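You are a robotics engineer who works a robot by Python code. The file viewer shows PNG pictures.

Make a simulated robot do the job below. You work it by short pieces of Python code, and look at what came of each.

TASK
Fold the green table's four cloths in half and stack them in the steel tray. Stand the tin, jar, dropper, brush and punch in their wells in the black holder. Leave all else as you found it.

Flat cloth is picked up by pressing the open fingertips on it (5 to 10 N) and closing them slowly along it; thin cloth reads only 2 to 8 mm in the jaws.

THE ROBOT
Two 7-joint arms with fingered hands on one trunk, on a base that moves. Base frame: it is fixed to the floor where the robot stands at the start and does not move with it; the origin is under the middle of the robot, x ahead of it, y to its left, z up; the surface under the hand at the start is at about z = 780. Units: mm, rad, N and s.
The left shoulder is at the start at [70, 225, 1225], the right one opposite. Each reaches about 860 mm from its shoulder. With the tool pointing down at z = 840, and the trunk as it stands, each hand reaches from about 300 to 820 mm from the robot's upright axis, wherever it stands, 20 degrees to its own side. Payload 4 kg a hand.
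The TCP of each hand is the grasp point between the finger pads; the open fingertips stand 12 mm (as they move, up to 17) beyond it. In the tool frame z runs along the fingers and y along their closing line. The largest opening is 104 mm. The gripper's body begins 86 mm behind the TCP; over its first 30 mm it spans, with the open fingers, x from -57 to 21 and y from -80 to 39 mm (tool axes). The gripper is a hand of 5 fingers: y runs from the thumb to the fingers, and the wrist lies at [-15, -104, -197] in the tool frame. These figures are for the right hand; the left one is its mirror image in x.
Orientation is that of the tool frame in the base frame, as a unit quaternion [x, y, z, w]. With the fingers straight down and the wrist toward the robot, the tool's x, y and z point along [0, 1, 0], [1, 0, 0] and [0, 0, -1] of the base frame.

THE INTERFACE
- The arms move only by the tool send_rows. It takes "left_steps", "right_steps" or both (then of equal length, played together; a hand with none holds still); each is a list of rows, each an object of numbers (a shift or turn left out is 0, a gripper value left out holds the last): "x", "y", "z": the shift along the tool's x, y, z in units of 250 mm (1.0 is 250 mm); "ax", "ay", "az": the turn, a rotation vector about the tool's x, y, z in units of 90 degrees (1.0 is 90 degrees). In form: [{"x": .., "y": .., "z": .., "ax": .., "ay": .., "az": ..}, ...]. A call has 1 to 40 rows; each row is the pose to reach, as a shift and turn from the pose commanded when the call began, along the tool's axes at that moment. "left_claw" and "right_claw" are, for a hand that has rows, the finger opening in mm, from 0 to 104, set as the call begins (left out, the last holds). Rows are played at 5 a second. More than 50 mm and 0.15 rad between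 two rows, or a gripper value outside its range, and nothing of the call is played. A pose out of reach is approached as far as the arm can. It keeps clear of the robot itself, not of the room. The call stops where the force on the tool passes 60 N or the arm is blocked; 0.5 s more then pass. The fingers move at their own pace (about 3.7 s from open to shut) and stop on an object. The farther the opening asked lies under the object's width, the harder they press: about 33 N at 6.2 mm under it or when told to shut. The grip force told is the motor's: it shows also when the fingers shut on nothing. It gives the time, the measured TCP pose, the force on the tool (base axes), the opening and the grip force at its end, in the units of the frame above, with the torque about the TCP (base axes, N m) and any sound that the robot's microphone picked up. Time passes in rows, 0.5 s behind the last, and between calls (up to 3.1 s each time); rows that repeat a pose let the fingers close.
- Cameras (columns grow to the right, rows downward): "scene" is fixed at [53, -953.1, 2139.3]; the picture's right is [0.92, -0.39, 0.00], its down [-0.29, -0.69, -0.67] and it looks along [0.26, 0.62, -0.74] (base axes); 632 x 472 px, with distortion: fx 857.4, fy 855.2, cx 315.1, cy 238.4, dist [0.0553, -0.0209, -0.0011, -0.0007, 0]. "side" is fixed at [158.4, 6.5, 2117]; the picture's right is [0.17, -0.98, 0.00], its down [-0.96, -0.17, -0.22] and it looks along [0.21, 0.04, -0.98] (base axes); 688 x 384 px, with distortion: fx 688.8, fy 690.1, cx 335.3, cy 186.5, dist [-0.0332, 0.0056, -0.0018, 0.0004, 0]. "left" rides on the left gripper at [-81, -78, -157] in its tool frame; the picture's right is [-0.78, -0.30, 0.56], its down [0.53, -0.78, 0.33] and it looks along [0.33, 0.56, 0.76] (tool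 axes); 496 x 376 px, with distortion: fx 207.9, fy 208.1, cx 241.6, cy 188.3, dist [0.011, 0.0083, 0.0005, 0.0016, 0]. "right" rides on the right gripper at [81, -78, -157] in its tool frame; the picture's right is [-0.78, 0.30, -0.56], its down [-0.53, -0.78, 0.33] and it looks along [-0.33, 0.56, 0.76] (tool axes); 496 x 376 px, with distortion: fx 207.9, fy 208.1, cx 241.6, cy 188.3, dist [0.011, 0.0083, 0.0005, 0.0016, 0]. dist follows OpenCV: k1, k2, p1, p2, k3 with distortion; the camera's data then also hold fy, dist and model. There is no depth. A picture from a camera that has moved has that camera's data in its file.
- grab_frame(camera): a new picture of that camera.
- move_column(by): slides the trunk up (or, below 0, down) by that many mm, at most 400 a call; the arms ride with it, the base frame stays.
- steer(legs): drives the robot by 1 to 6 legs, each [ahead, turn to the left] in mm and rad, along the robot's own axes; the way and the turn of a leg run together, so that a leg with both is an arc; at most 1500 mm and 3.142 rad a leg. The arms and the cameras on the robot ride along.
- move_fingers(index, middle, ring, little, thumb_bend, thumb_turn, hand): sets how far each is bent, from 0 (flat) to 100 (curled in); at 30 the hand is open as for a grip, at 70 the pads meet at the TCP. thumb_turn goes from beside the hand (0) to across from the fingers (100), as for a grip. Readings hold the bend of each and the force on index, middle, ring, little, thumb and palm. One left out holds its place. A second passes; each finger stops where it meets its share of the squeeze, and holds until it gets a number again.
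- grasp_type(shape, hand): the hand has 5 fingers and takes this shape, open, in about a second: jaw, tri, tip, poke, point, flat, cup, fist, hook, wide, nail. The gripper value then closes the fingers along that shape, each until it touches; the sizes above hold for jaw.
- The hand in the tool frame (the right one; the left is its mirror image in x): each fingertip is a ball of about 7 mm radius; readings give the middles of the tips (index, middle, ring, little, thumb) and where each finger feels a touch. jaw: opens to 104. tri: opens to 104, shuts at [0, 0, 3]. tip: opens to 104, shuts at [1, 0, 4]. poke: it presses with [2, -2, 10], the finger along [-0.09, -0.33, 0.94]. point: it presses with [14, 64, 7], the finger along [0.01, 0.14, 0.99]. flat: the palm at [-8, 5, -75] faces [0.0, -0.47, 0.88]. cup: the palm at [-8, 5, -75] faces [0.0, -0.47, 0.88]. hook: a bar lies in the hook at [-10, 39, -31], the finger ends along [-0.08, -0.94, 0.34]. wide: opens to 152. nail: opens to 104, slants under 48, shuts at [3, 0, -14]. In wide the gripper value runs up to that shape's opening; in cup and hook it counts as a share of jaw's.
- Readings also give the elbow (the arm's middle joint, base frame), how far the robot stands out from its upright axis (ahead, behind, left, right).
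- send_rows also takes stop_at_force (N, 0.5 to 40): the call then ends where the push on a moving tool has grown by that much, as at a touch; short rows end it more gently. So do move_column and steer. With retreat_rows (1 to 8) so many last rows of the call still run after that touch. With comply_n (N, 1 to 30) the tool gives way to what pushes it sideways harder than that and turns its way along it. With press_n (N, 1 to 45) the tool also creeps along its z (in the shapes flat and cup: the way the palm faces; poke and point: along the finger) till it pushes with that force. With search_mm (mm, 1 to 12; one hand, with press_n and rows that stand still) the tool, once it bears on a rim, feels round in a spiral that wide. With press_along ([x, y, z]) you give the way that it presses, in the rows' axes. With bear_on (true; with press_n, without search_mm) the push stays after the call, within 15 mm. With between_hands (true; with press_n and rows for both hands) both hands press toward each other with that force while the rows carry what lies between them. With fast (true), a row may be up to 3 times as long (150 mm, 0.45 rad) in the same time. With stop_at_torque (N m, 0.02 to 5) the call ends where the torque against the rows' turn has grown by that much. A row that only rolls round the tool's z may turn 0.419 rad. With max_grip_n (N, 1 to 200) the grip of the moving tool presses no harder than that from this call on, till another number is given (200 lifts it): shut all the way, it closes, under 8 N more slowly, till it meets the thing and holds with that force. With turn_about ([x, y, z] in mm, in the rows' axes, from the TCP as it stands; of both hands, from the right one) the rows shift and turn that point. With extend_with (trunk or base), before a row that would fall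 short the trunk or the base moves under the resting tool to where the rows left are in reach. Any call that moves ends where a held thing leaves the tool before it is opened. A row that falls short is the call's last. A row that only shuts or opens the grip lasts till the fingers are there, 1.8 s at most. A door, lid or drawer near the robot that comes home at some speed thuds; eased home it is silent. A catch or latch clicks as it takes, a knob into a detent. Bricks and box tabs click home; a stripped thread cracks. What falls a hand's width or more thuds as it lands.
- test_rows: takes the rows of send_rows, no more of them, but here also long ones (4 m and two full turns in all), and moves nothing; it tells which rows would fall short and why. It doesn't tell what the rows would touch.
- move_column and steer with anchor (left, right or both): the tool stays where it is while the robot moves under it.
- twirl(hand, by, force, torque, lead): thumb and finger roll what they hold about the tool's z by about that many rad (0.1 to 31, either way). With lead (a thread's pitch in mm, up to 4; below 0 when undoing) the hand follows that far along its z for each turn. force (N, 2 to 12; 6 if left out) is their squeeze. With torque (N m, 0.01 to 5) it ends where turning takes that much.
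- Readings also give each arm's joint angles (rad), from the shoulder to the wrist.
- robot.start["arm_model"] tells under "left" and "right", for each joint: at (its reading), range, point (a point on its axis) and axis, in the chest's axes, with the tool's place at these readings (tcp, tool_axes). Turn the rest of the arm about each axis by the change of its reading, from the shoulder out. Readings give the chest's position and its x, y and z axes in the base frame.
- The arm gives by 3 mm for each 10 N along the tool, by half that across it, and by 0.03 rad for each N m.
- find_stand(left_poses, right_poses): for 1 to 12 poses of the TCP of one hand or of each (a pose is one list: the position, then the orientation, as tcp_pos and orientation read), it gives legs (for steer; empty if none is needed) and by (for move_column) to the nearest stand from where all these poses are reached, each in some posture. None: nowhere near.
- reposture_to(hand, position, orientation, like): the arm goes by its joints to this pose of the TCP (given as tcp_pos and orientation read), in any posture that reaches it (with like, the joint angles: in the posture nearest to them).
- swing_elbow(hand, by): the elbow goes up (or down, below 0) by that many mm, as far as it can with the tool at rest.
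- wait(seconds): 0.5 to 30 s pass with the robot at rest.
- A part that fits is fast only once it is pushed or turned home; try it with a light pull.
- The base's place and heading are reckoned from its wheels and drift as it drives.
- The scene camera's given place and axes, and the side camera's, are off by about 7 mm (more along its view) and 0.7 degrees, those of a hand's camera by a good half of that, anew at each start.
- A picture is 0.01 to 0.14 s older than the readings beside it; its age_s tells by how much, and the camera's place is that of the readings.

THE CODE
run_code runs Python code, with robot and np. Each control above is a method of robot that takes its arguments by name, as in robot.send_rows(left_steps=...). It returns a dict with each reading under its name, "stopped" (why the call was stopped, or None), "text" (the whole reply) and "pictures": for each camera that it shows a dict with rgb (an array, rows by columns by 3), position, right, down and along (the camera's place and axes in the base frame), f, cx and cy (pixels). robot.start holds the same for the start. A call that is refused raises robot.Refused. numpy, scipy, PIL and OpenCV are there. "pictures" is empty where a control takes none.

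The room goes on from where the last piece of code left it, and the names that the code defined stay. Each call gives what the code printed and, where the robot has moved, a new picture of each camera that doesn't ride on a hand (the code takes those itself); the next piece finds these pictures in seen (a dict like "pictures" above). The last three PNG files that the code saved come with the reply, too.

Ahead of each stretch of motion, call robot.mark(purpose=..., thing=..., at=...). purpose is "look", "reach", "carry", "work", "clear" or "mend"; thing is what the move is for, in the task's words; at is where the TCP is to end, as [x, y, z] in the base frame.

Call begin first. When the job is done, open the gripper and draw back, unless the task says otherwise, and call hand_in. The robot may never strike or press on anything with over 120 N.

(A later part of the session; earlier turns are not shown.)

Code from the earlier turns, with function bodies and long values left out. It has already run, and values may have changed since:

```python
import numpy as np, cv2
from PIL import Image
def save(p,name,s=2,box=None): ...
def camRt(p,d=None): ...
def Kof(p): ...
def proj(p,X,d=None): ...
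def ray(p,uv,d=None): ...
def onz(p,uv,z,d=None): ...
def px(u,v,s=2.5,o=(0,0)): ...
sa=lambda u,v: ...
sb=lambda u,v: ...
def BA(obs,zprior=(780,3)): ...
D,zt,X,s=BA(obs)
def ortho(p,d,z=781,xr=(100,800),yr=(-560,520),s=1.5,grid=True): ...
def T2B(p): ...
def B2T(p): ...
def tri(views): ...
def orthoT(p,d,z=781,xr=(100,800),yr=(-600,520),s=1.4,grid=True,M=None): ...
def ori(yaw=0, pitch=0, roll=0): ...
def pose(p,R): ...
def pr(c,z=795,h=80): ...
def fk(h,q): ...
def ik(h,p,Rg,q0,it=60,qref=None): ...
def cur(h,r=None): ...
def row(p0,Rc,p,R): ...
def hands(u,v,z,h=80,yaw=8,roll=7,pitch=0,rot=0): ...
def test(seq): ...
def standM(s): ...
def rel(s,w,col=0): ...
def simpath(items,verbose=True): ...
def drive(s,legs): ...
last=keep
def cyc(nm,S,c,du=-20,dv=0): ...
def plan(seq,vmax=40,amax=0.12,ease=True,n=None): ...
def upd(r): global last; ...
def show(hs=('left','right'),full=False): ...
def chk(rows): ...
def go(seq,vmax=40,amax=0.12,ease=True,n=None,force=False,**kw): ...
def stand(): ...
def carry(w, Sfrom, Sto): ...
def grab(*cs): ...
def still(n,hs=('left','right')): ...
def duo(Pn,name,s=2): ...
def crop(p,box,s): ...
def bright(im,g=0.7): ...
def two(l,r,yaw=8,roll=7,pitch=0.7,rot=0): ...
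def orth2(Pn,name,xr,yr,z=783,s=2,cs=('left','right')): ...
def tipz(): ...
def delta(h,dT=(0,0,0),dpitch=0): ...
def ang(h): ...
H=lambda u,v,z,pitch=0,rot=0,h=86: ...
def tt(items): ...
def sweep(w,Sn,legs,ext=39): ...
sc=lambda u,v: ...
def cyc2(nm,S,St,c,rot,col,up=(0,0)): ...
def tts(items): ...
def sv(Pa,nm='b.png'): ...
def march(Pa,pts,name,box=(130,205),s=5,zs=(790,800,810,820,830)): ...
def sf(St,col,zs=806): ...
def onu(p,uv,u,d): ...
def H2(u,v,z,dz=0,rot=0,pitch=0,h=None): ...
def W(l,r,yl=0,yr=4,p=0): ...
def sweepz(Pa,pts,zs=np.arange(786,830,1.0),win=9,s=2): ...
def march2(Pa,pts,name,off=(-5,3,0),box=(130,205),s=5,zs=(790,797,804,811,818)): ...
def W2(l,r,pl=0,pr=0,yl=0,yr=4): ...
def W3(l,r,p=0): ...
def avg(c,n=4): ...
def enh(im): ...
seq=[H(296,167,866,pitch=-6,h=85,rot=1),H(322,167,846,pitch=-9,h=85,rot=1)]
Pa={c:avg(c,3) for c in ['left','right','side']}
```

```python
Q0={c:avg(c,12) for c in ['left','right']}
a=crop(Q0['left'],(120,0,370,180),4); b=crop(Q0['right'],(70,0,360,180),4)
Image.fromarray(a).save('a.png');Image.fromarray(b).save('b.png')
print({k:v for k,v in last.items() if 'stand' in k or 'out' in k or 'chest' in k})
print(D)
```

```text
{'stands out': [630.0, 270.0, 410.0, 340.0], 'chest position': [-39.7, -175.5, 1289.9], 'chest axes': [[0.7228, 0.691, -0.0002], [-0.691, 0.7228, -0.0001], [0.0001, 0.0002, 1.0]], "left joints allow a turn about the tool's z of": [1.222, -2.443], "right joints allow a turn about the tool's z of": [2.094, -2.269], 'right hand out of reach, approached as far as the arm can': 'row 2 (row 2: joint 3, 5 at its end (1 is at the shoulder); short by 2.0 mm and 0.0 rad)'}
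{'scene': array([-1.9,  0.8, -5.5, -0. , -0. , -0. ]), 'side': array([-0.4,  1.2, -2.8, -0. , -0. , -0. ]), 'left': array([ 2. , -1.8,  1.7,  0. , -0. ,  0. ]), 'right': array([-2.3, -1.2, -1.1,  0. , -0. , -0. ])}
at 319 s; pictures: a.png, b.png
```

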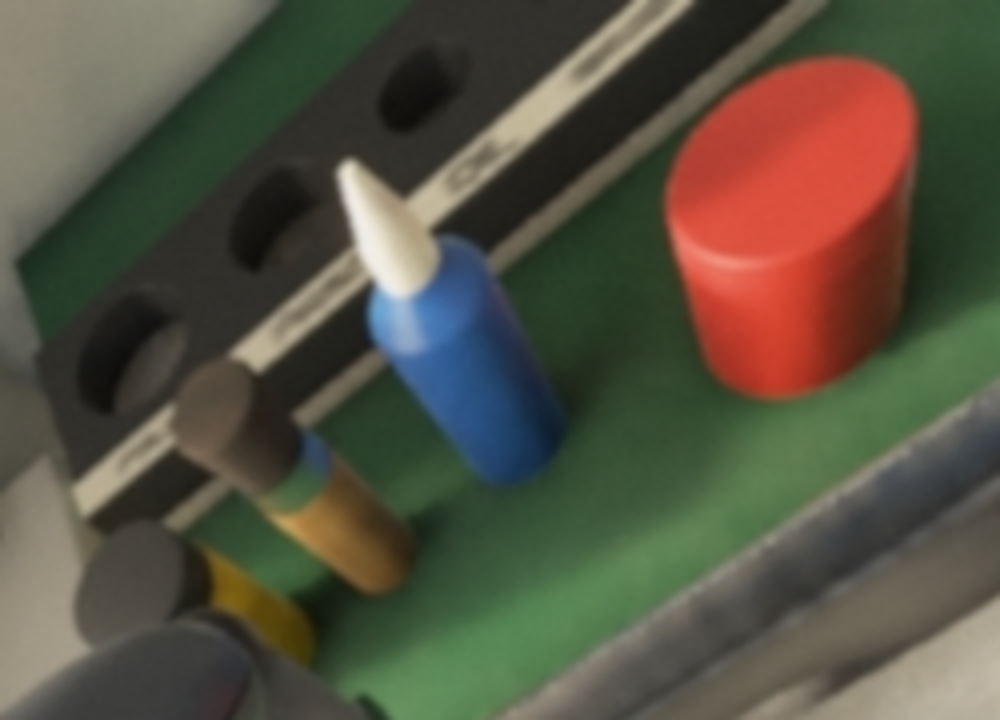

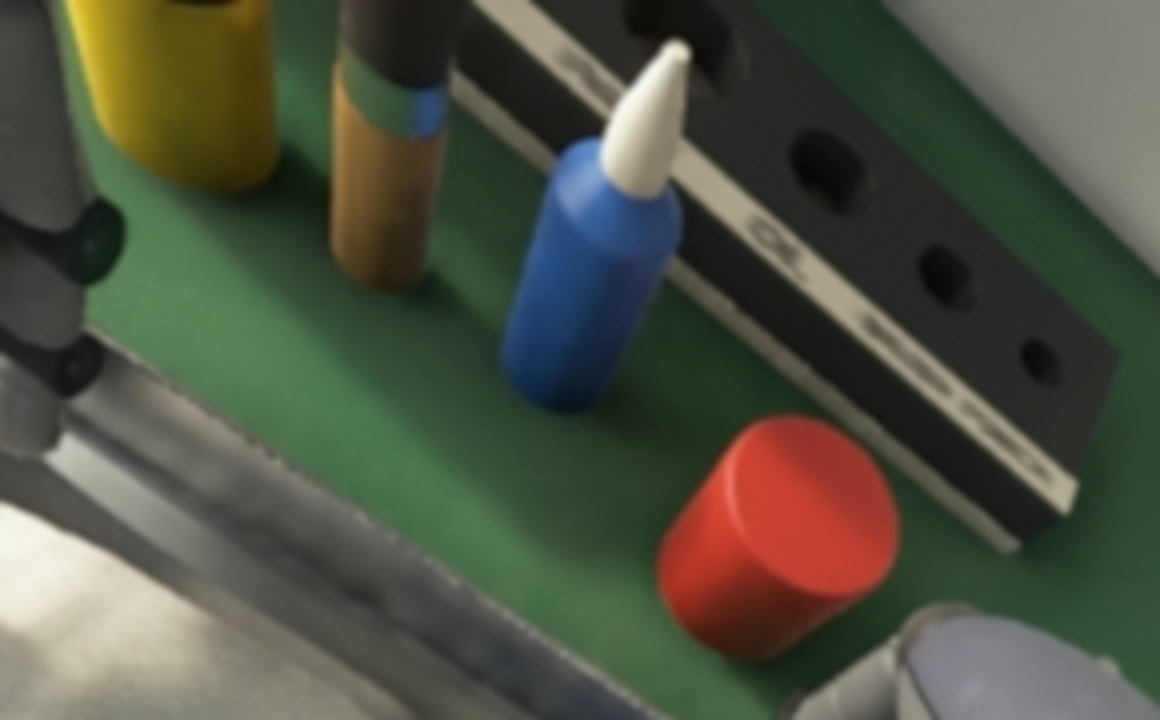

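```python
from scipy.optimize import least_squares
from scipy.spatial import ConvexHull
from scipy.ndimage import map_coordinates, gaussian_filter
def circ(u,v,z,r,n=72):
    a=np.linspace(0,2*np.pi,n,endpoint=False);return np.c_[u+r*np.cos(a),v+r*np.sin(a),np.full(n,z)]
def outline(p,d,u,v,prof,step=1.5):
    uv=np.vstack([proj(p,T2B(circ(u,v,z,r)),d) for r,z in prof]);h=uv[ConvexHull(uv).vertices];h=np.r_[h,h[:1]]
    return h
def resamp(h,step=1.2):
    s=np.r_[0,np.cumsum(np.linalg.norm(np.diff(h,axis=0),axis=1))];t=np.arange(0,s[-1],step)
    q=np.c_[np.interp(t,s,h[:,0]),np.interp(t,s,h[:,1])];tg=np.roll(q,-1,0)-np.roll(q,1,0);tg/=np.linalg.norm(tg,axis=1)[:,None]
    return q,np.c_[tg[:,1],-tg[:,0]]
def sdist(h,P_):
    a=h[:-1];b=h[1:];t=b-a;l=np.linalg.norm(t,axis=1);k=l>1e-6;a=a[k];t=t[k]/l[k][:,None];n=np.c_[t[:,1],-t[:,0]]
    return ((P_[:,None]-a[None])*n[None]).sum(2).max(1)
def edges(p,h,w=3,thr=4,sig=0.6):
    im=gaussian_filter(p['rgb'].astype(float),(sig,sig,0));q,n=resamp(h);ts=np.arange(-w,w+.01,.25)
    S_=q[:,None]+n[:,None]*ts[None,:,None]
    c=np.stack([map_coordinates(im[...,k],[S_[...,1],S_[...,0]],order=3,mode='nearest') for k in range(3)],-1)
    g=np.linalg.norm(np.gradient(c,.25,axis=1),axis=2);i=g.argmax(1);m=g.max(1)
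    ok=(i>0)&(i<len(ts)-1)&(m>thr)&(q[:,0]>2)&(q[:,1]>2)&(q[:,0]<im.shape[1]-3)&(q[:,1]<im.shape[0]-3)
    return (q+n*ts[i][:,None])[ok]
def fitsol(views,x0,model,free=None,ws=(5,3,2,1.5),thr=4,masks=None):
    x=np.array(x0,float);free=list(range(len(x))) if free is None else free
    for w in ws:
        E=[]
        for k,(p,d) in enumerate(views):
            e=edges(p,outline(p,d,*model(x)),w,thr)
            if masks and masks[k] is not None: e=e[masks[k](e)]
            E.append(e)
        def f(y):
            xx=x.copy();xx[free]=y;return np.concatenate([sdist(outline(p,d,*model(xx)),e) for (p,d),e in zip(views,E)])
        s=least_squares(f,x[free],loss='cauchy',f_scale=0.3,diff_step=None,x_scale=1.0);x[free]=s.x
    return x,np.median(np.abs(s.fun)),E
def drawfit(p,d,sols,box,s=5,E=None,gain=None):
    im=np.ascontiguousarray(crop(p,box,s))
    if gain: im=np.clip(im.astype(float)*gain,0,255).astype(np.uint8)
    f=lambda h:np.round(((h-box[:2]+.5)*s-.5)*16).astype(np.int32)
    for sol in sols: cv2.polylines(im,[f(outline(p,d,*sol))],False,(255,255,0),1,cv2.LINE_AA,4)
    return im
cyl=lambda x:(x[0],x[1],[(x[2],x[3]),(x[2],x[4])])
V=[(Q0[c],D[c]) for c in ['left','right']]
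res={}
res['tin']=fitsol(V,[445,101,26.5,781,830],cyl,free=[0,1,2,4])
res['dropper']=fitsol(V,[470,185,16,781,845],cyl,free=[0,1,2,4])
res['brush']=fitsol(V,[463,245,12,781,862],cyl,free=[0,1,2,4])
res['jar']=fitsol(V,[458,299,21,781,841],cyl,free=[0,1,2,4])
for k in res: print(k,res[k][0].round(1),round(res[k][1],2))
sols=[cyl(r[0]) for r in res.values()]
Image.fromarray(drawfit(*V[0],sols,np.array((120,0,370,180)))).save('a.png')
Image.fromarray(drawfit(*V[1],sols,np.array((70,0,320,180)))).save('b.png')
```

```text
tin [444.  104.7  27.6 781.  829.9] 0.25
dropper [468.8 189.8  17.5 781.  846.7] 0.29
brush [460.4 247.6  13.1 781.  865.5] 0.27
jar [456.  303.9  22.  781.  840.7] 0.25
at 319 s; pictures: a.png, b.png
```

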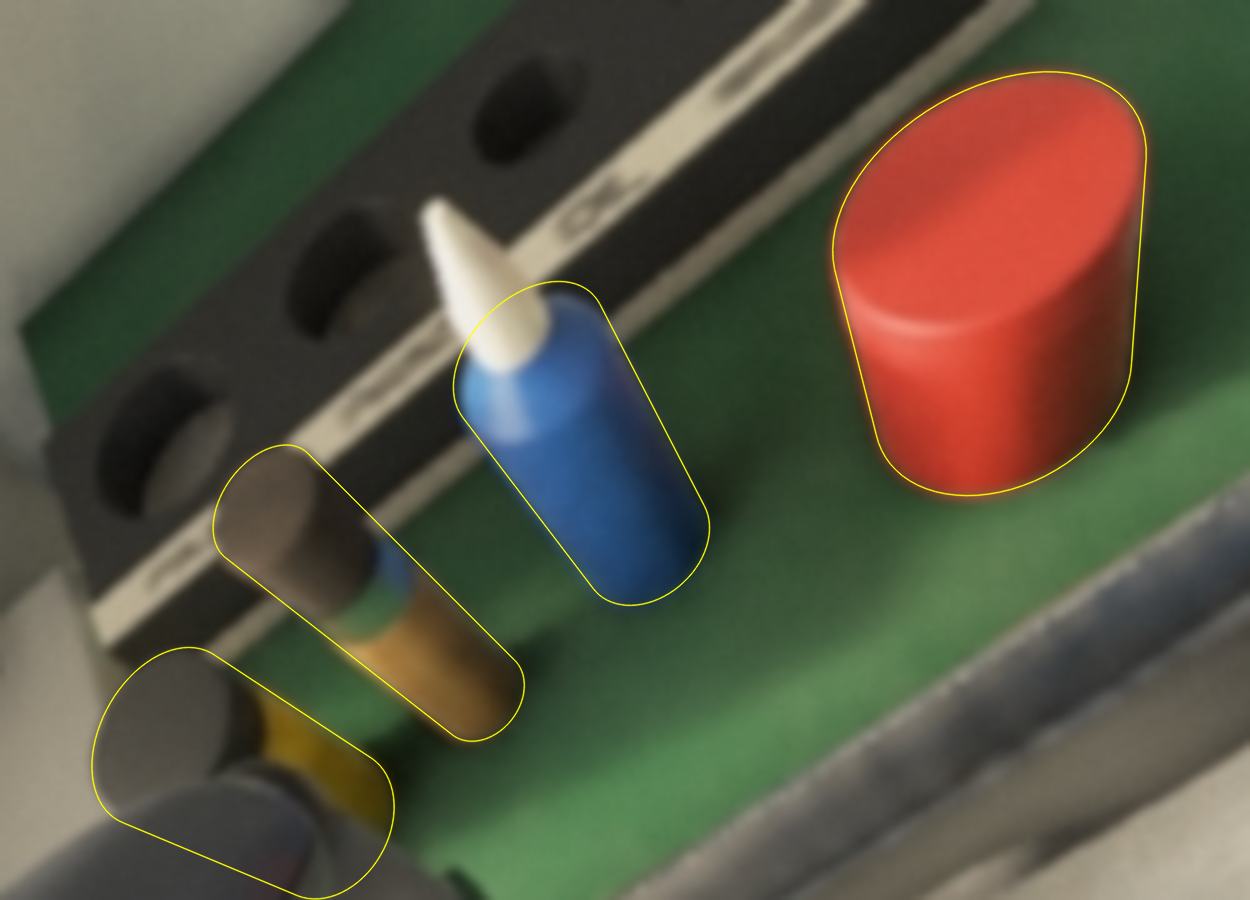

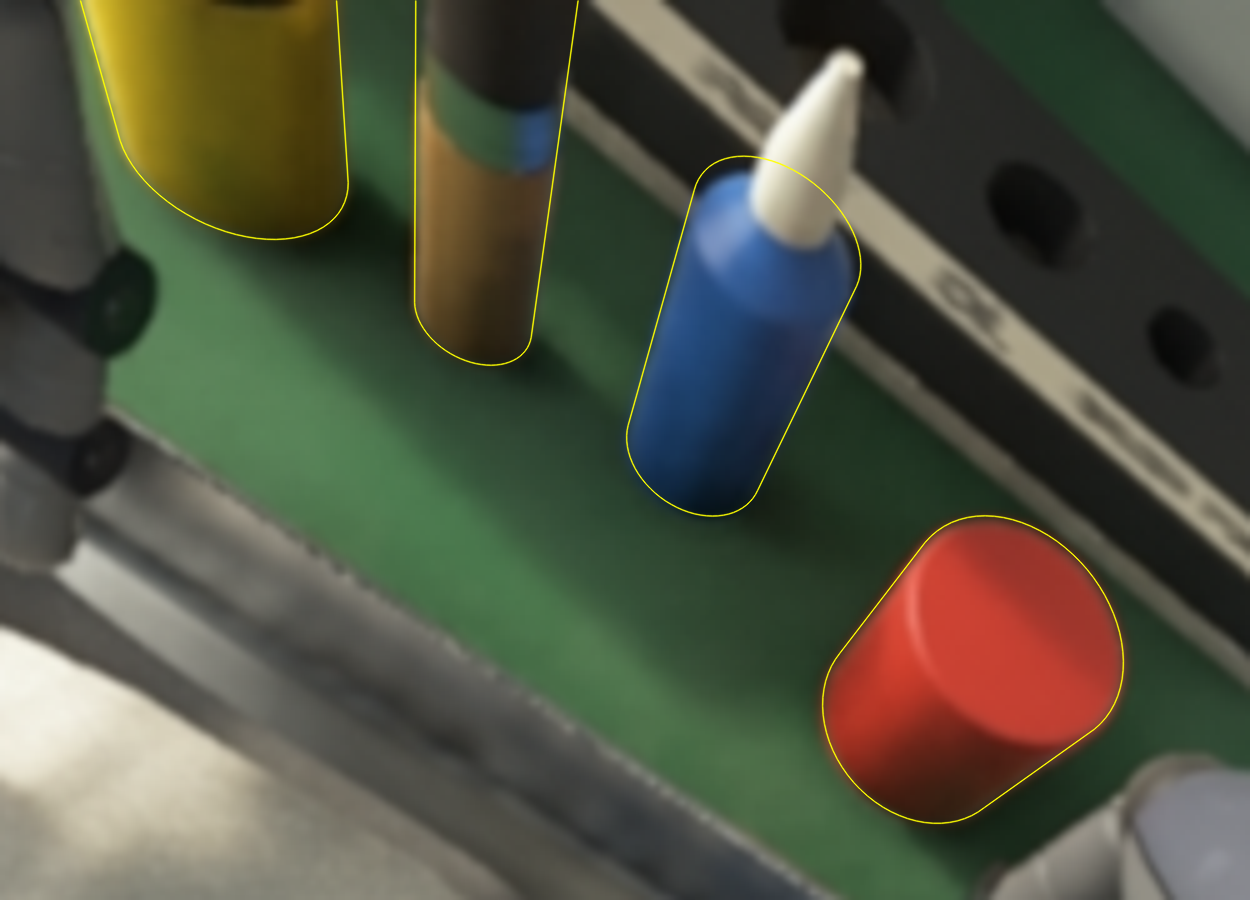

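```python
ring=lambda x:(x[0],x[1],[(x[2],x[3])])
Ps=avg('side',16)
wells0=dict(tin=(594.7,288.7,28.5),jar=(595.2,214.4,23),dropper=(594.2,148.9,18),brush=(594.8,93.6,14),punch=(595,45.3,10))
ims=[]
for c,p in [('side',Ps),('left',Q0['left']),('right',Q0['right'])]:
    im=orthoT(p,D[c],z=806.5,xr=(535,650),yr=(0,345),s=4,grid=False)
    im=np.clip(im.astype(float)*3,0,255).astype(np.uint8)
    for k,(u,v,r_) in wells0.items():
        cv2.circle(im,(int((345-v)*4),int((650-u)*4)),int(r_*4),(255,255,0),1,cv2.LINE_AA)
    ims.append(im)
Image.fromarray(np.vstack(ims)).save('a.png')
S=stand()
def L(u,v,z,yaw=0,pitch=0,roll=0): return dict(left=(T2B([u,v,z]),ori(yaw,pitch,roll)))
def Rh(u,v,z,yaw=0,pitch=0,roll=0): return dict(right=(T2B([u,v,z]),ori(yaw,pitch,roll)))
for legs in [[[110,0]],[[115,-0.25]],[[130,-0.15]]]:
    s=drive(S,legs)[-1];print(legs,np.round(s,1))
    simpath([('up',s,L(430,250,920),60),('tin',s,L(444,104,823,-10),60),('w',s,L(595,289,826,-10),60),('jar',s,L(456,303,824),60),('w',s,L(595,214,826),60)])
    simpath([('up',s,Rh(430,50,920),60),('drop',s,Rh(469,190,835,20),60),('w',s,Rh(595,149,838,20),60),('brush',s,Rh(460,247,828,20),60),('w',s,Rh(595,94,830,15),60),('punch',s,Rh(444,15,830,10),60),('w',s,Rh(595,45,833,10),60)])
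```

```text
[[110, 0]] [  10.3 -107.3   28.8]
up         | l e0 elb[  37.  283. 1004.] q[ 0.4  0.3 -0.5  1.8  0.5 -1.4  0.1]
tin        | l e0 elb[ 45. 208. 976.] q[ 0.3  0.1 -0.7  1.7  0.3 -1.1  0.1]
w          | l e0 elb[ 201.  249. 1093.] q[ 0.9  0.  -0.6  0.6  0.8 -0.8 -0.5]
jar        | l e0 elb[  42.  290. 1010.] q[ 0.4  0.4 -0.5  1.4  0.6 -1.  -0.1]
w          | l e0 elb[ 182.  218. 1055.] q[ 0.8 -0.  -0.6  0.9  0.4 -0.9 -0. ]
up         | r e0 elb[ 498. -190. 1245.] q[ 1.5  0.3 -2.   2.  -2.4  1.6 -0.8]
drop       | r e0 elb[ 456. -110. 1199.] q[ 1.3  0.  -2.1  1.4 -2.4  1.2 -1.2]
w          | r e0 elb[ 481. -156. 1211.] q[ 1.4  0.2 -2.1  1.2 -2.4  0.9 -1.4]
brush      | r e0 elb[ 418.  -65. 1184.] q[ 1.3 -0.1 -2.1  1.1 -2.4  1.1 -1.3]
w          | r e0 elb[ 494. -194. 1216.] q[ 1.4  0.3 -2.1  1.4 -2.4  1.  -1.3]
punch      | r e0 elb[ 496. -227. 1199.] q[ 1.3  0.4 -2.2  1.9 -2.7  1.4 -0.8]
w          | r e0 elb[ 503. -231. 1224.] q[ 1.4  0.4 -2.2  1.5 -2.5  1.  -1.2]
[[115, -0.25]] [  20.5 -118.    14.5]
up         | l e0 elb[  35.  312. 1017.] q[ 0.1  0.6 -0.2  2.   0.6 -1.3  0.2]
tin        | l e0 elb[ 52. 232. 975.] q[ 0.1  0.4 -0.5  1.9  0.3 -1.1  0.2]
w          | l e0 elb[ 187.  282. 1044.] q[ 0.6  0.4 -0.4  1.1  0.8 -0.9 -0.3]
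jar        | l e0 elb[  41.  314. 1019.] q[ 0.1  0.6 -0.3  1.7  0.6 -1.   0. ]
w          | l e0 elb[ 180.  242. 1017.] q[ 0.5  0.3 -0.5  1.3  0.4 -1.   0.1]
up         | r e0 elb[ 457. -220. 1237.] q[ 1.5  0.  -2.   1.8 -2.3  1.6 -0.9]
drop       | r e0 elb[ 397. -131. 1181.] q[ 1.3 -0.3 -2.1  1.1 -2.4  1.1 -1.4]
w          | r e0 elb[ 417. -161. 1182.] q[ 1.3 -0.2 -2.   0.8 -2.3  0.8 -1.7]
brush      | r e24 elb[ 343. -121. 1109.] q[ 0.9 -0.4 -1.6  0.8 -2.8  1.1 -1.7]
w          | r e0 elb[ 412. -234. 1110.] q[ 1.   0.  -1.5  1.1 -2.7  1.1 -1.8]
punch      | r e0 elb[ 423. -308. 1106.] q[ 1.   0.2 -1.8  1.7 -2.8  1.5 -1.3]
w          | r e0 elb[ 436. -274. 1136.] q[ 1.1  0.2 -1.7  1.2 -2.6  1.1 -1.6]
[[130, -0.15]] [  32.1 -106.4   20.2]
up         | l e0 elb[  38.  307. 1006.] q[ 0.2  0.5 -0.3  2.   0.5 -1.4  0.2]
tin        | l e0 elb[ 51. 229. 971.] q[ 0.1  0.3 -0.6  1.8  0.2 -1.2  0.2]
w          | l e0 elb[ 187.  283. 1045.] q[ 0.7  0.3 -0.5  1.   0.7 -0.9 -0.3]
jar        | l e0 elb[  41.  311. 1010.] q[ 0.2  0.5 -0.4  1.6  0.6 -1.   0. ]
w          | l e0 elb[ 180.  241. 1018.] q[ 0.6  0.2 -0.5  1.2  0.4 -1.   0.1]
up         | r e0 elb[ 489. -200. 1237.] q[ 1.5  0.1 -2.   1.9 -2.3  1.6 -0.8]
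drop       | r e0 elb[ 440. -120. 1190.] q[ 1.3 -0.2 -2.1  1.3 -2.4  1.1 -1.3]
w          | r e0 elb[ 467. -162. 1199.] q[ 1.3 -0.  -2.1  1.1 -2.3  0.9 -1.5]
brush      | r e0 elb[ 397.  -74. 1174.] q[ 1.2 -0.3 -2.1  1.  -2.4  1.1 -1.4]
w          | r e0 elb[ 483. -202. 1205.] q[ 1.4  0.1 -2.1  1.3 -2.4  1.  -1.3]
punch      | r e0 elb[ 488. -238. 1192.] q[ 1.3  0.2 -2.2  1.9 -2.6  1.4 -0.9]
w          | r e0 elb[ 494. -238. 1214.] q[ 1.4  0.2 -2.1  1.4 -2.5  1.  -1.2]
at 319 s; pictures: a.png
```

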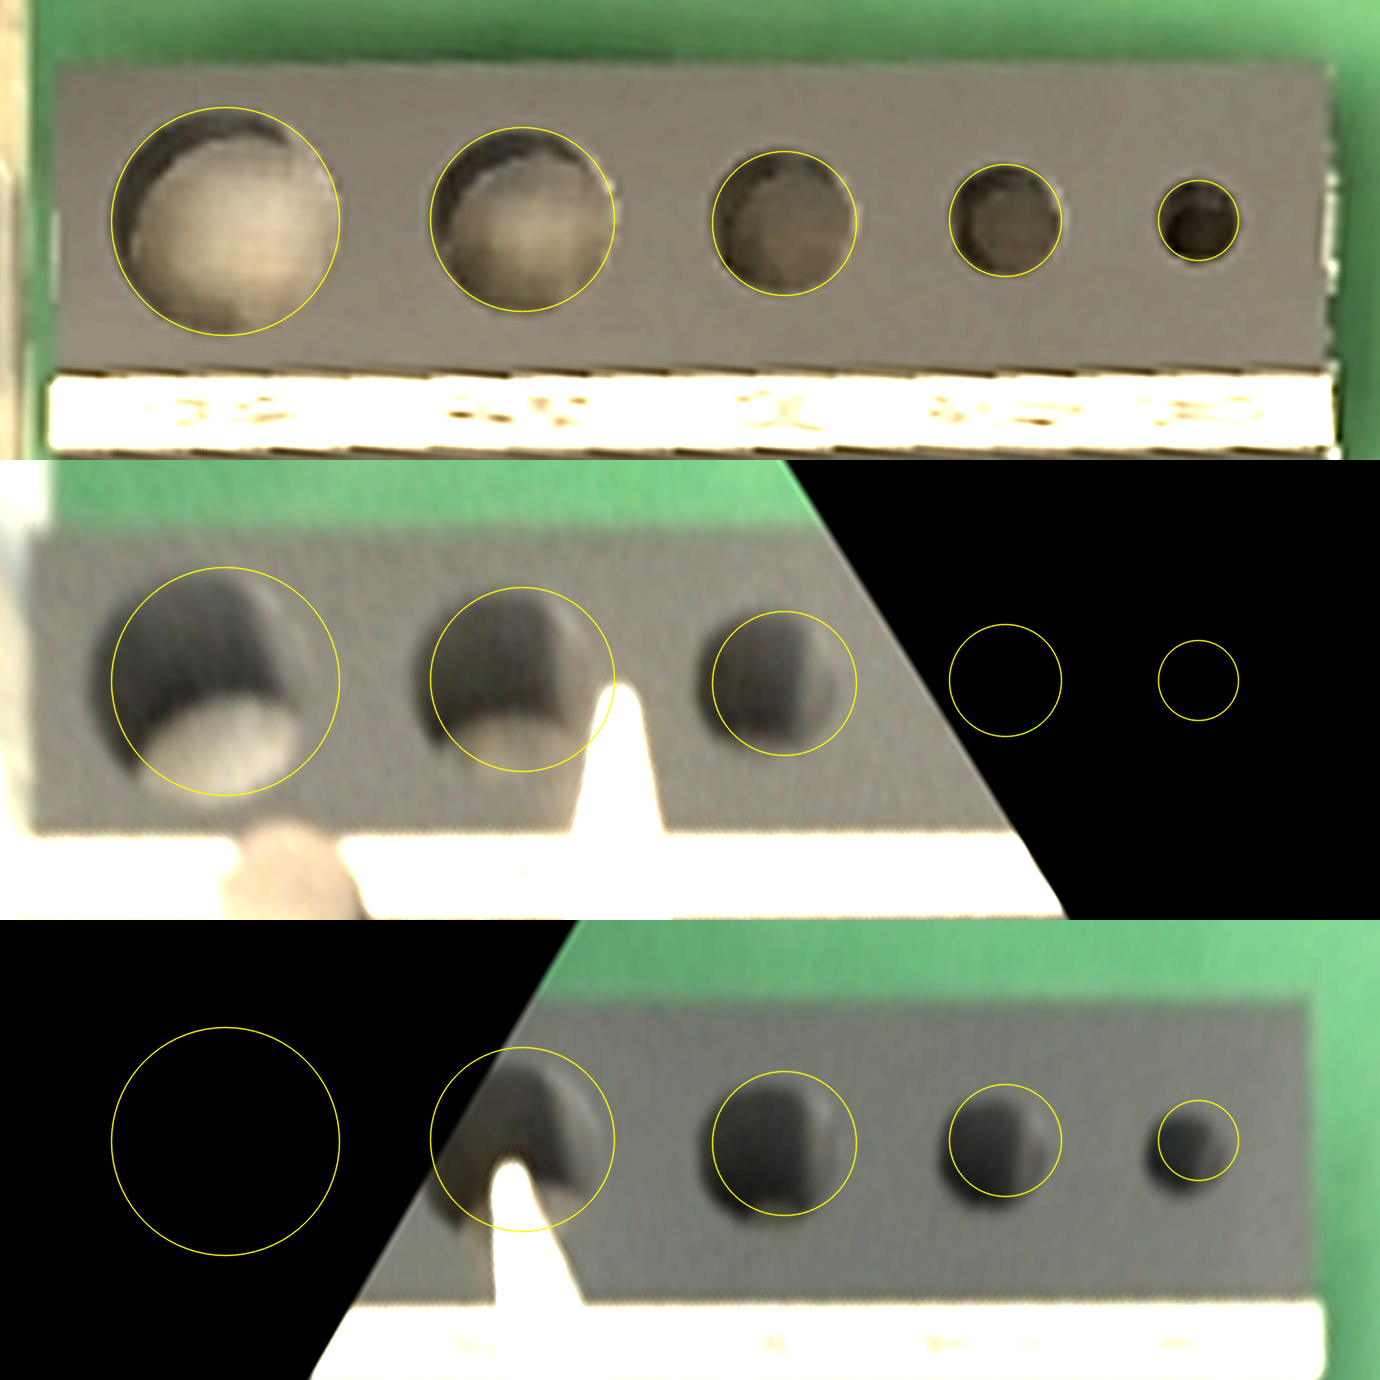

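```python
S=stand();legs=[[125,-0.13]];s=drive(S,legs)[-1];print(np.round(s,1))
wn={**L(440,135,925,-20),**Rh(430,-190,930,25,0,0)}
w0=carry(wn,S,s);print({h:B2T(w0[h][0]).round() for h in w0})
for yw in [-20,-35]:
  simpath([('up',S,H(325,167,870,pitch=-8,h=85),60),('park',s,wn,60),('tin',s,L(444,104,823,yw),60),('w',s,L(595,289,826,yw),60),('w+',s,L(595,289,880,yw),60),('jar',s,L(456,303,824,yw),60),('w',s,L(595,214,826,yw),60),
    ('drop',s,L(469,190,835,-40),60),('w',s,L(595,149,838,-40),60),('brush',s,L(460,247,828,-40),60),('br+',s,L(460,247,900,-40),60),('w',s,L(595,94,830,-40),60),('punch',s,L(444,15,830,-40),60),('w',s,L(595,45,833,-40),60)])
print(last['left_fingertips'])
```

```text
[  27.  -107.3   21.4]
{'left': array([292., 133., 925.]), 'right': array([ 324., -190.,  930.])}
up         | l e0 elb[ -51.  250. 1020.] q[ 0.5  0.4 -0.4  1.5  0.7 -1.3 -0.1] | r e0 elb[ 384. -209. 1207.] q[ 1.4  0.2 -2.   1.7 -2.4  1.4 -0.9]
park       | l e0 elb[ 78. 275. 997.] q[ 0.3  0.4 -0.6  2.   0.5 -1.4  0. ] | r e50 elb[ 199. -541. 1069.] q[-0.3  1.1 -0.4  2.5 -2.8  1.3 -2.1]
tin        | l e0 elb[ 56. 242. 978.] q[ 0.2  0.3 -0.6  1.8  0.4 -1.1 -0. ]
w          | l e0 elb[ 199.  282. 1062.] q[ 0.8  0.3 -0.5  0.9  0.9 -1.  -0.6]
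w+         | l e0 elb[ 194.  297. 1069.] q[ 0.8  0.3 -0.5  1.   0.9 -1.1 -0.5]
jar        | l e0 elb[  53.  328. 1026.] q[ 0.3  0.6 -0.4  1.5  0.9 -1.  -0.5]
w          | l e0 elb[ 192.  258. 1041.] q[ 0.7  0.2 -0.6  1.1  0.7 -1.  -0.4]
drop       | l e0 elb[  90.  304. 1017.] q[ 0.4  0.5 -0.6  1.6  1.  -1.1 -0.6]
w          | l e0 elb[ 215.  244. 1053.] q[ 0.7  0.1 -0.7  1.   0.9 -1.1 -0.7]
brush      | l e0 elb[  79.  323. 1027.] q[ 0.4  0.5 -0.5  1.5  1.1 -1.1 -0.8]
br+        | l e0 elb[  84.  342. 1044.] q[ 0.5  0.6 -0.5  1.6  1.1 -1.3 -0.6]
w          | l e0 elb[ 218.  219. 1045.] q[ 0.7  0.1 -0.7  1.   0.8 -1.  -0.6]
punch      | l e0 elb[ 97. 228. 982.] q[ 0.3  0.2 -0.8  1.7  0.5 -1.1 -0.2]
w          | l e0 elb[ 223.  197. 1041.] q[ 0.7  0.  -0.8  1.   0.8 -1.  -0.5]
up         | l e0 elb[ -51.  250. 1020.] q[ 0.5  0.4 -0.4  1.5  0.7 -1.3 -0.1] | r e0 elb[ 384. -209. 1207.] q[ 1.4  0.2 -2.   1.7 -2.4  1.4 -0.9]
park       | l e0 elb[ 78. 275. 997.] q[ 0.3  0.4 -0.6  2.   0.5 -1.4  0. ] | r e50 elb[ 199. -541. 1069.] q[-0.3  1.1 -0.4  2.5 -2.8  1.3 -2.1]
tin        | l e0 elb[ 71. 264. 990.] q[ 0.3  0.4 -0.7  1.7  0.7 -1.1 -0.3]
w          | l e0 elb[ 224.  281. 1085.] q[ 0.9  0.2 -0.6  0.7  1.1 -1.  -1. ]
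w+         | l e0 elb[ 214.  299. 1089.] q[ 0.9  0.3 -0.6  0.9  1.1 -1.1 -0.9]
jar        | l e0 elb[  71.  337. 1036.] q[ 0.4  0.6 -0.5  1.4  1.1 -1.1 -0.8]
w          | l e0 elb[ 210.  263. 1059.] q[ 0.8  0.2 -0.6  0.9  1.  -1.  -0.8]
drop       | l e0 elb[  91.  305. 1018.] q[ 0.4  0.5 -0.6  1.6  1.  -1.1 -0.6]
w          | l e0 elb[ 215.  244. 1053.] q[ 0.7  0.1 -0.7  1.   0.9 -1.1 -0.7]
brush      | l e0 elb[  79.  324. 1028.] q[ 0.4  0.5 -0.5  1.5  1.1 -1.1 -0.8]
br+        | l e0 elb[  84.  343. 1045.] q[ 0.5  0.6 -0.5  1.6  1.1 -1.3 -0.6]
w          | l e0 elb[ 218.  220. 1045.] q[ 0.7  0.1 -0.7  1.   0.8 -1.  -0.6]
punch      | l e0 elb[ 98. 229. 983.] q[ 0.3  0.2 -0.8  1.7  0.6 -1.1 -0.2]
w          | l e0 elb[ 223.  197. 1042.] q[ 0.7  0.  -0.8  1.   0.8 -1.  -0.5]
[[-0.1, 19.0, 4.0], [8.8, -3.5, -47.0], [24.8, -7.2, -55.0], [36.1, -7.4, -61.8], [0.3, -20.0, 3.0]]
at 319 s; pictures: none, as the robot has not moved
```

```python
wn={**L(444,120,922,-20),**Rh(560,-170,930,5,0,0)}
w0=carry(wn,S,s);print({h:B2T(w0[h][0]).round() for h in w0})
up=H(324,167,868,pitch=-9,h=85,rot=1)
mid={**L(312,222,905,-8,-4,-4),**Rh(355,0,912,6,-4,4)}
simpath([('up',S,up,60),('mid',S,mid,60),('park',s,wn,60)])
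rows=plan([up,mid,w0],35,0.1);print(len(rows['left_steps']),chk(rows))
```

```text
{'left': array([298., 119., 922.]), 'right': array([ 451., -153.,  930.])}
up         | l e0 elb[ -51.  249. 1019.] q[ 0.5  0.4 -0.4  1.5  0.7 -1.3 -0.1] | r e0 elb[ 385. -212. 1207.] q[ 1.4  0.2 -2.   1.7 -2.4  1.3 -0.9]
mid        | l e0 elb[ -70.  252. 1015.] q[ 0.4  0.4 -0.4  1.7  0.7 -1.4 -0.1] | r e0 elb[ 409. -279. 1250.] q[ 1.5  0.4 -2.1  2.  -2.4  1.4 -0.9]
park       | l e0 elb[ 84. 266. 994.] q[ 0.3  0.3 -0.6  2.   0.5 -1.4  0. ] | r e0 elb[ 460. -457. 1293.] q[ 1.7  0.9 -2.3  2.2 -2.6  1.1 -1.2]
13 True
at 319 s; pictures: scene, side
```

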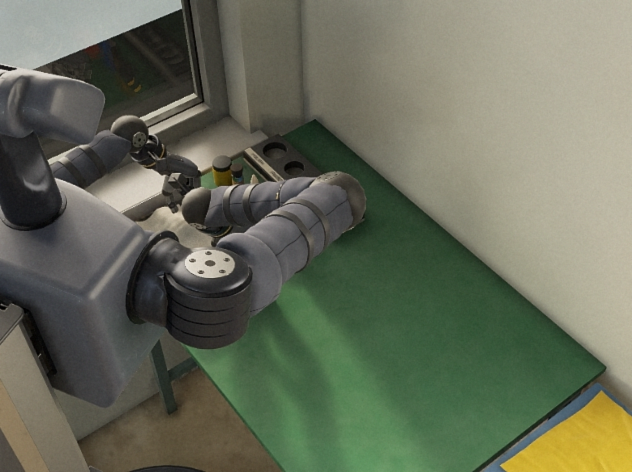

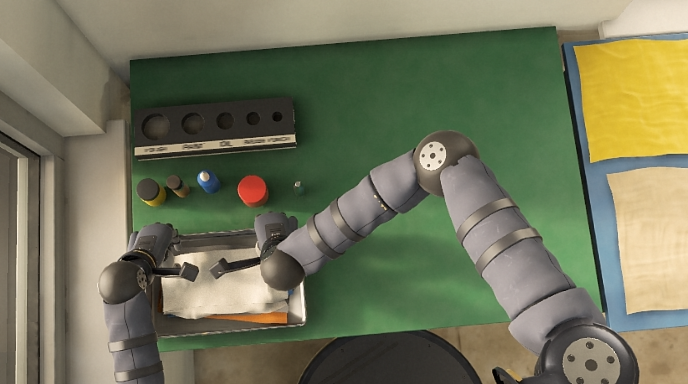

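```python
robot.mark(purpose='clear',thing='white cloth',at=[float(x) for x in w0['left'][0]])
r=go([up,mid,w0],35,0.1)
Pa={c:avg(c,4) for c in ['left','side']}
sv(Pa,'a.png')
robot.mark(purpose='reach',thing='tin',at=[float(x) for x in T2B([444,104,823])])
r=upd(robot.steer(legs=legs));print(stand());show()
r=upd(robot.grasp_type(shape='tri',hand='left'));show(['left'],full=True)
Q1={c:avg(c,10) for c in ['left','side']}
save(Q1['left'],'b.png',2.5)
```

```text
t 322.1 stopped None base [-41.5, -177.2, 0.766] chest z 1289.0 []
  left T [298.4 118.6 922.4] F [1.5, 0.7, -1.3] gap 24.8 grip 0.0 ff [0.0, 0.0, 0.0, 0.1, 0.1, 0.0] elb [-77. 214. 996.] q [0.32, 0.34, -0.57, 1.99, 0.5, -1.4, 0.02]
  right T [ 450.5 -153.5  930.4] F [0.5, 0.9, -0.2] gap 24.1 grip 0.0 ff [0.1, 0.0, 0.0, 0.0, 0.1, 0.0] elb [ 388. -457. 1283.] q [1.6, 0.97, -2.2, 2.15, -2.63, 1.16, -1.27]
(np.float64(28.73939129497152), np.float64(-107.24093149536942), np.float64(20.98904531372878))
t 323.5 stopped None base [55.6, -96.1, 0.629] chest z 1289.0 []
  left T [440.5 115.6 923.3] F [2.3, -1.0, 0.2] gap 24.8 grip 0.0 ff [0.0, 0.0, 0.0, 0.0, 0.1, 0.0] elb [ 83. 261. 996.] q [0.32, 0.34, -0.57, 1.99, 0.5, -1.4, 0.02]
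  right T [ 553.9 -175.2  931.4] F [-1.3, -0.5, 0.2] gap 24.1 grip 0.1 ff [0.0, 0.0, 0.0, 0.1, 0.0, 0.1] elb [ 453. -468. 1283.] q [1.6, 0.97, -2.2, 2.16, -2.63, 1.16, -1.26]
t 324.4 stopped None base [55.8, -95.9, 0.629] chest z 1289.0 []
  left T [443.3 116.4 921.7] F [0.2, -0.3, 0.2] gap 95.4 grip 0.1 ff [0.1, 0.1, 0.1, 0.0, 0.0, 0.0] elb [ 83. 261. 995.] q [0.32, 0.34, -0.57, 1.99, 0.5, -1.4, 0.02]
    tips [[-8.4, 55.7, 3.2], [9.5, 52.8, 4.6], [24.8, -7.2, -55.0], [36.1, -7.4, -61.8], [-0.2, -59.5, 1.4]]
at 325 s; pictures: scene, side, a.png, b.png
```

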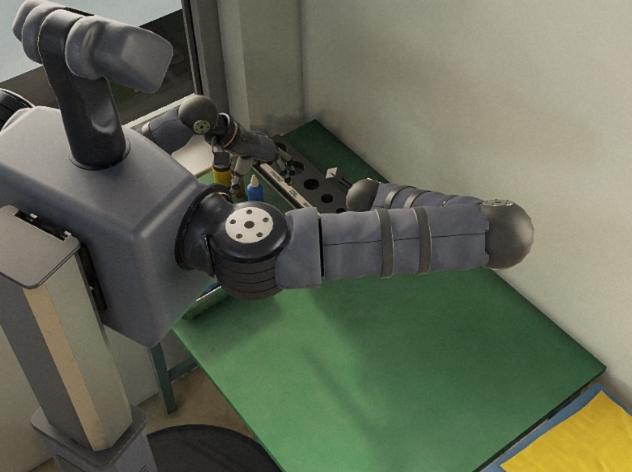

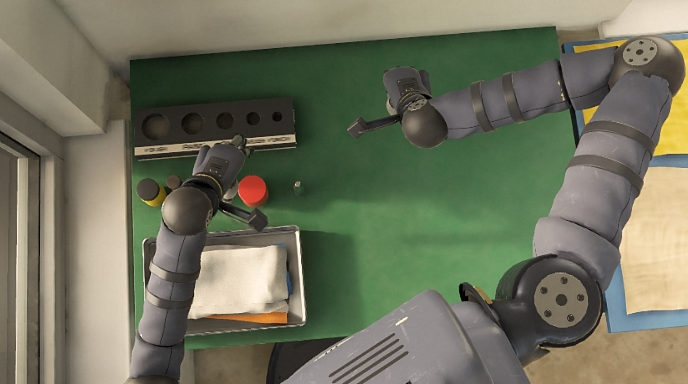

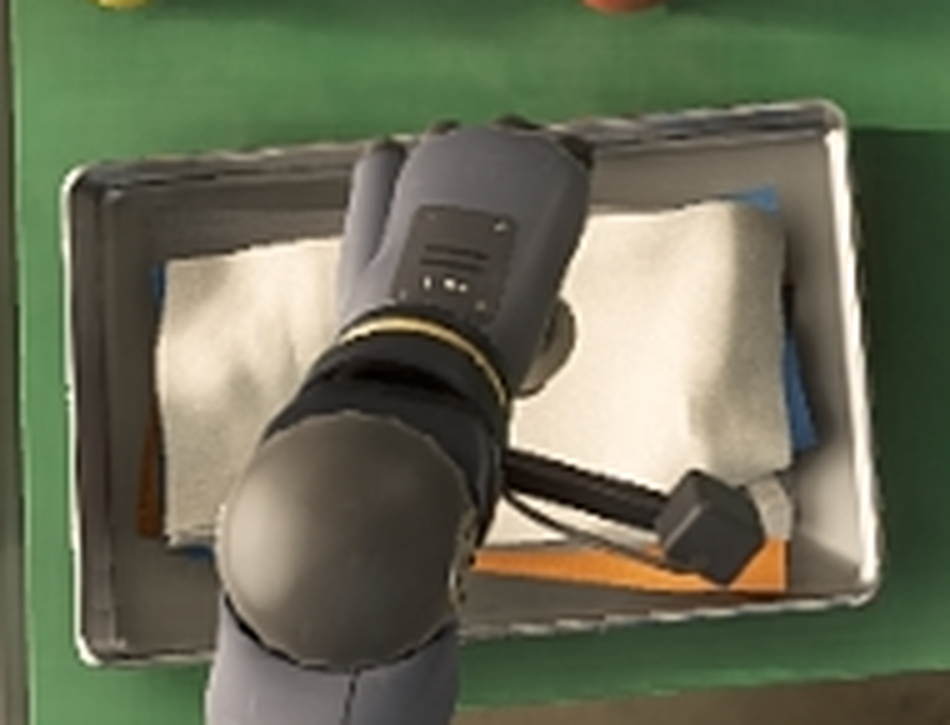

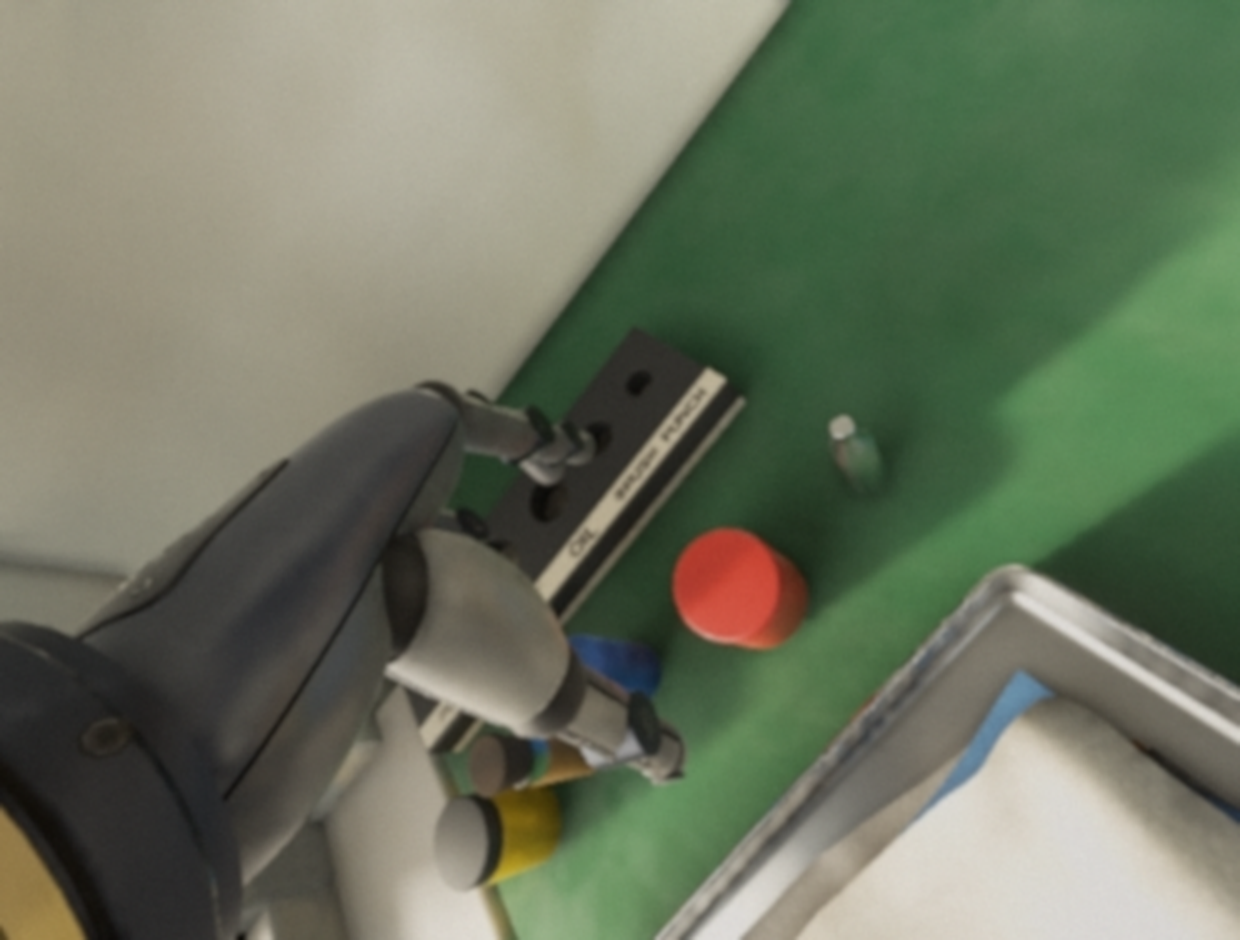

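```python
V1=[(Q1['left'],D['left'])]
x,e,_=fitsol(V1,[444,104.7,27.5,781,830],cyl,free=[0,1],ws=(8,5,3,2));print(x.round(1),e)
x2,e,_=fitsol(V1,x,cyl,free=[0,1,2,4],ws=(2,2));print(x2.round(1),e)
xj,e,_=fitsol(V1,[456,304,22,781,841],cyl,free=[0,1],ws=(6,4,3,2));print(xj.round(1),e)
Image.fromarray(drawfit(*V1[0],[cyl(x),cyl(xj)],np.array((150,120,380,370)),s=4)).save('a.png')
im=orthoT(Q1['left'],D['left'],z=806.5,xr=(535,650),yr=(0,345),s=4,grid=False)
im=np.clip(im.astype(float)*2.5,0,255).astype(np.uint8)
for k,(u,v,r_) in wells0.items(): cv2.circle(im,(int((345-v)*4),int((650-u)*4)),int(r_*4),(255,255,0),1,cv2.LINE_AA)
Image.fromarray(im).save('b.png')
```

```text
[444.2 102.4  27.5 781.  830. ] 0.23688892285140792
[444.7 102.6  28.  781.  828.1] 0.017586297285094726
[457.4 300.   22.  781.  841. ] 0.40390351715234374
at 325 s; pictures: a.png, b.png
```

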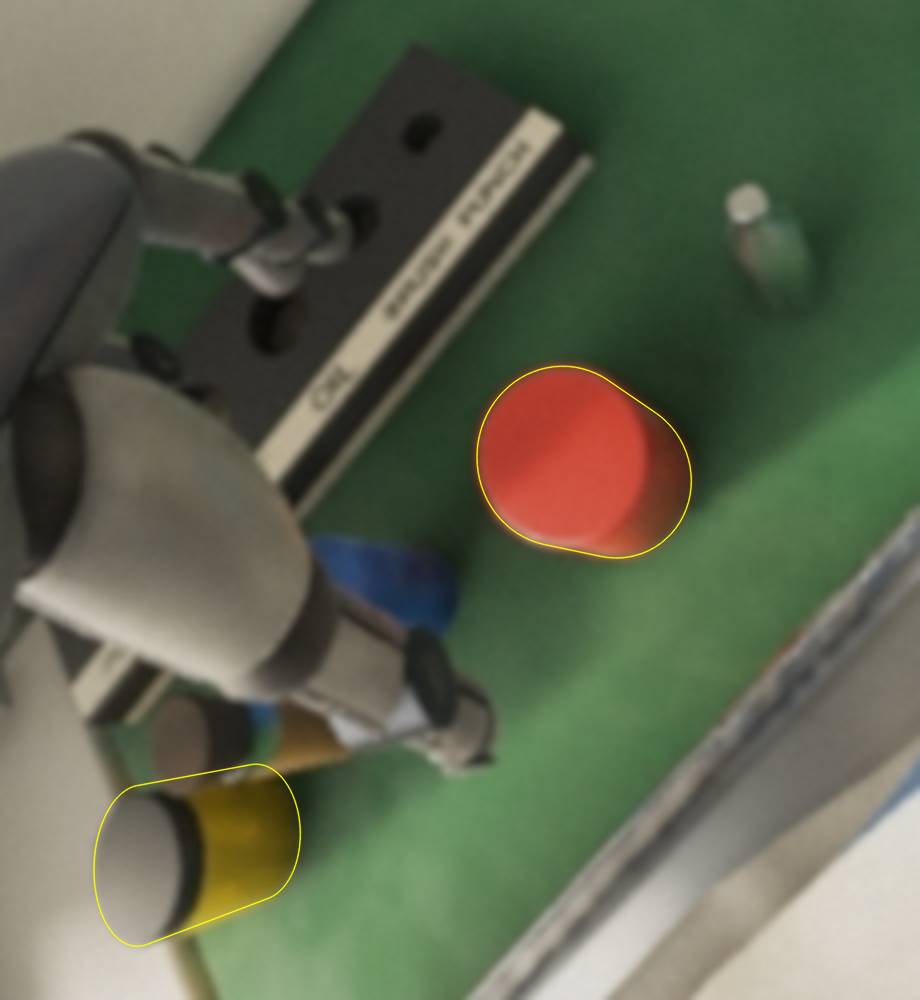

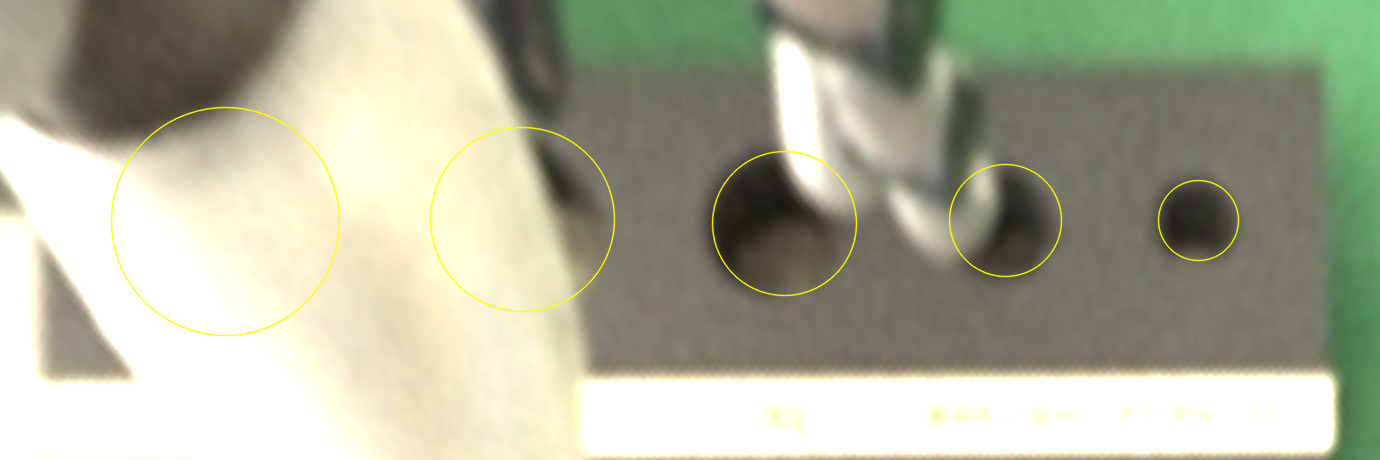

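```python
r=go([L(444.5,102.5,860,-20),L(444.5,102.5,820,-20)],vmax=22,left_claw=74);show(['left'],full=True)
def tipsT(h='left'):
    p,R=cur(h);t=np.array(last[h+'_fingertips']);print('   tips',[B2T(p+R@t[i]).round(1).tolist() for i in (0,1,4)])
tipsT()
Q2={c:avg(c,8) for c in ['left']}
V2=[(Q2['left'],D['left'])]
x,e,_=fitsol(V2,[444.5,102.5,27.6,781,828.5],cyl,free=[0,1],ws=(5,3,2));print(x.round(1),e)
x2,e,_=fitsol(V2,x,cyl,free=[0,1,2,4],ws=(2,2));print(x2.round(1),e)
Image.fromarray(drawfit(*V2[0],[cyl(x2)],np.array((130,130,380,340)),s=4)).save('a.png')
```

```text
t 326.4 stopped None base [55.8, -95.9, 0.629] chest z 1289.0 []
  left T [443.4 102.9 819.4] F [0.4, -1.1, 1.1] gap 75.9 grip 0.0 ff [0.0, 0.0, 0.0, 0.0, 0.1, 0.0] elb [ 55. 241. 982.] q [0.21, 0.31, -0.64, 1.77, 0.41, -1.1, -0.05]
t 326.4 stopped None base [55.8, -95.9, 0.629] chest z 1289.0 []
  left T [443.4 102.9 819.4] F [0.4, -1.1, 1.1] gap 75.9 grip 0.0 ff [0.0, 0.0, 0.0, 0.0, 0.1, 0.0] elb [ 55. 241. 982.] q [0.21, 0.31, -0.64, 1.77, 0.41, -1.1, -0.05]
    tips [[-8.6, 43.8, 4.0], [9.3, 44.2, 4.2], [24.8, -7.2, -55.0], [36.7, -9.0, -61.9], [0.3, -45.1, 3.0]]
   tips [[481.5, 79.6, 815.2], [488.1, 96.3, 815.0], [401.2, 118.8, 816.6]]
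[443.4 102.2  27.6 781.  828.5] 0.2508595683370775
[443.4 102.2  27.7 781.  829.8] 0.23854862210502703
at 326 s; pictures: scene, side, a.png
```

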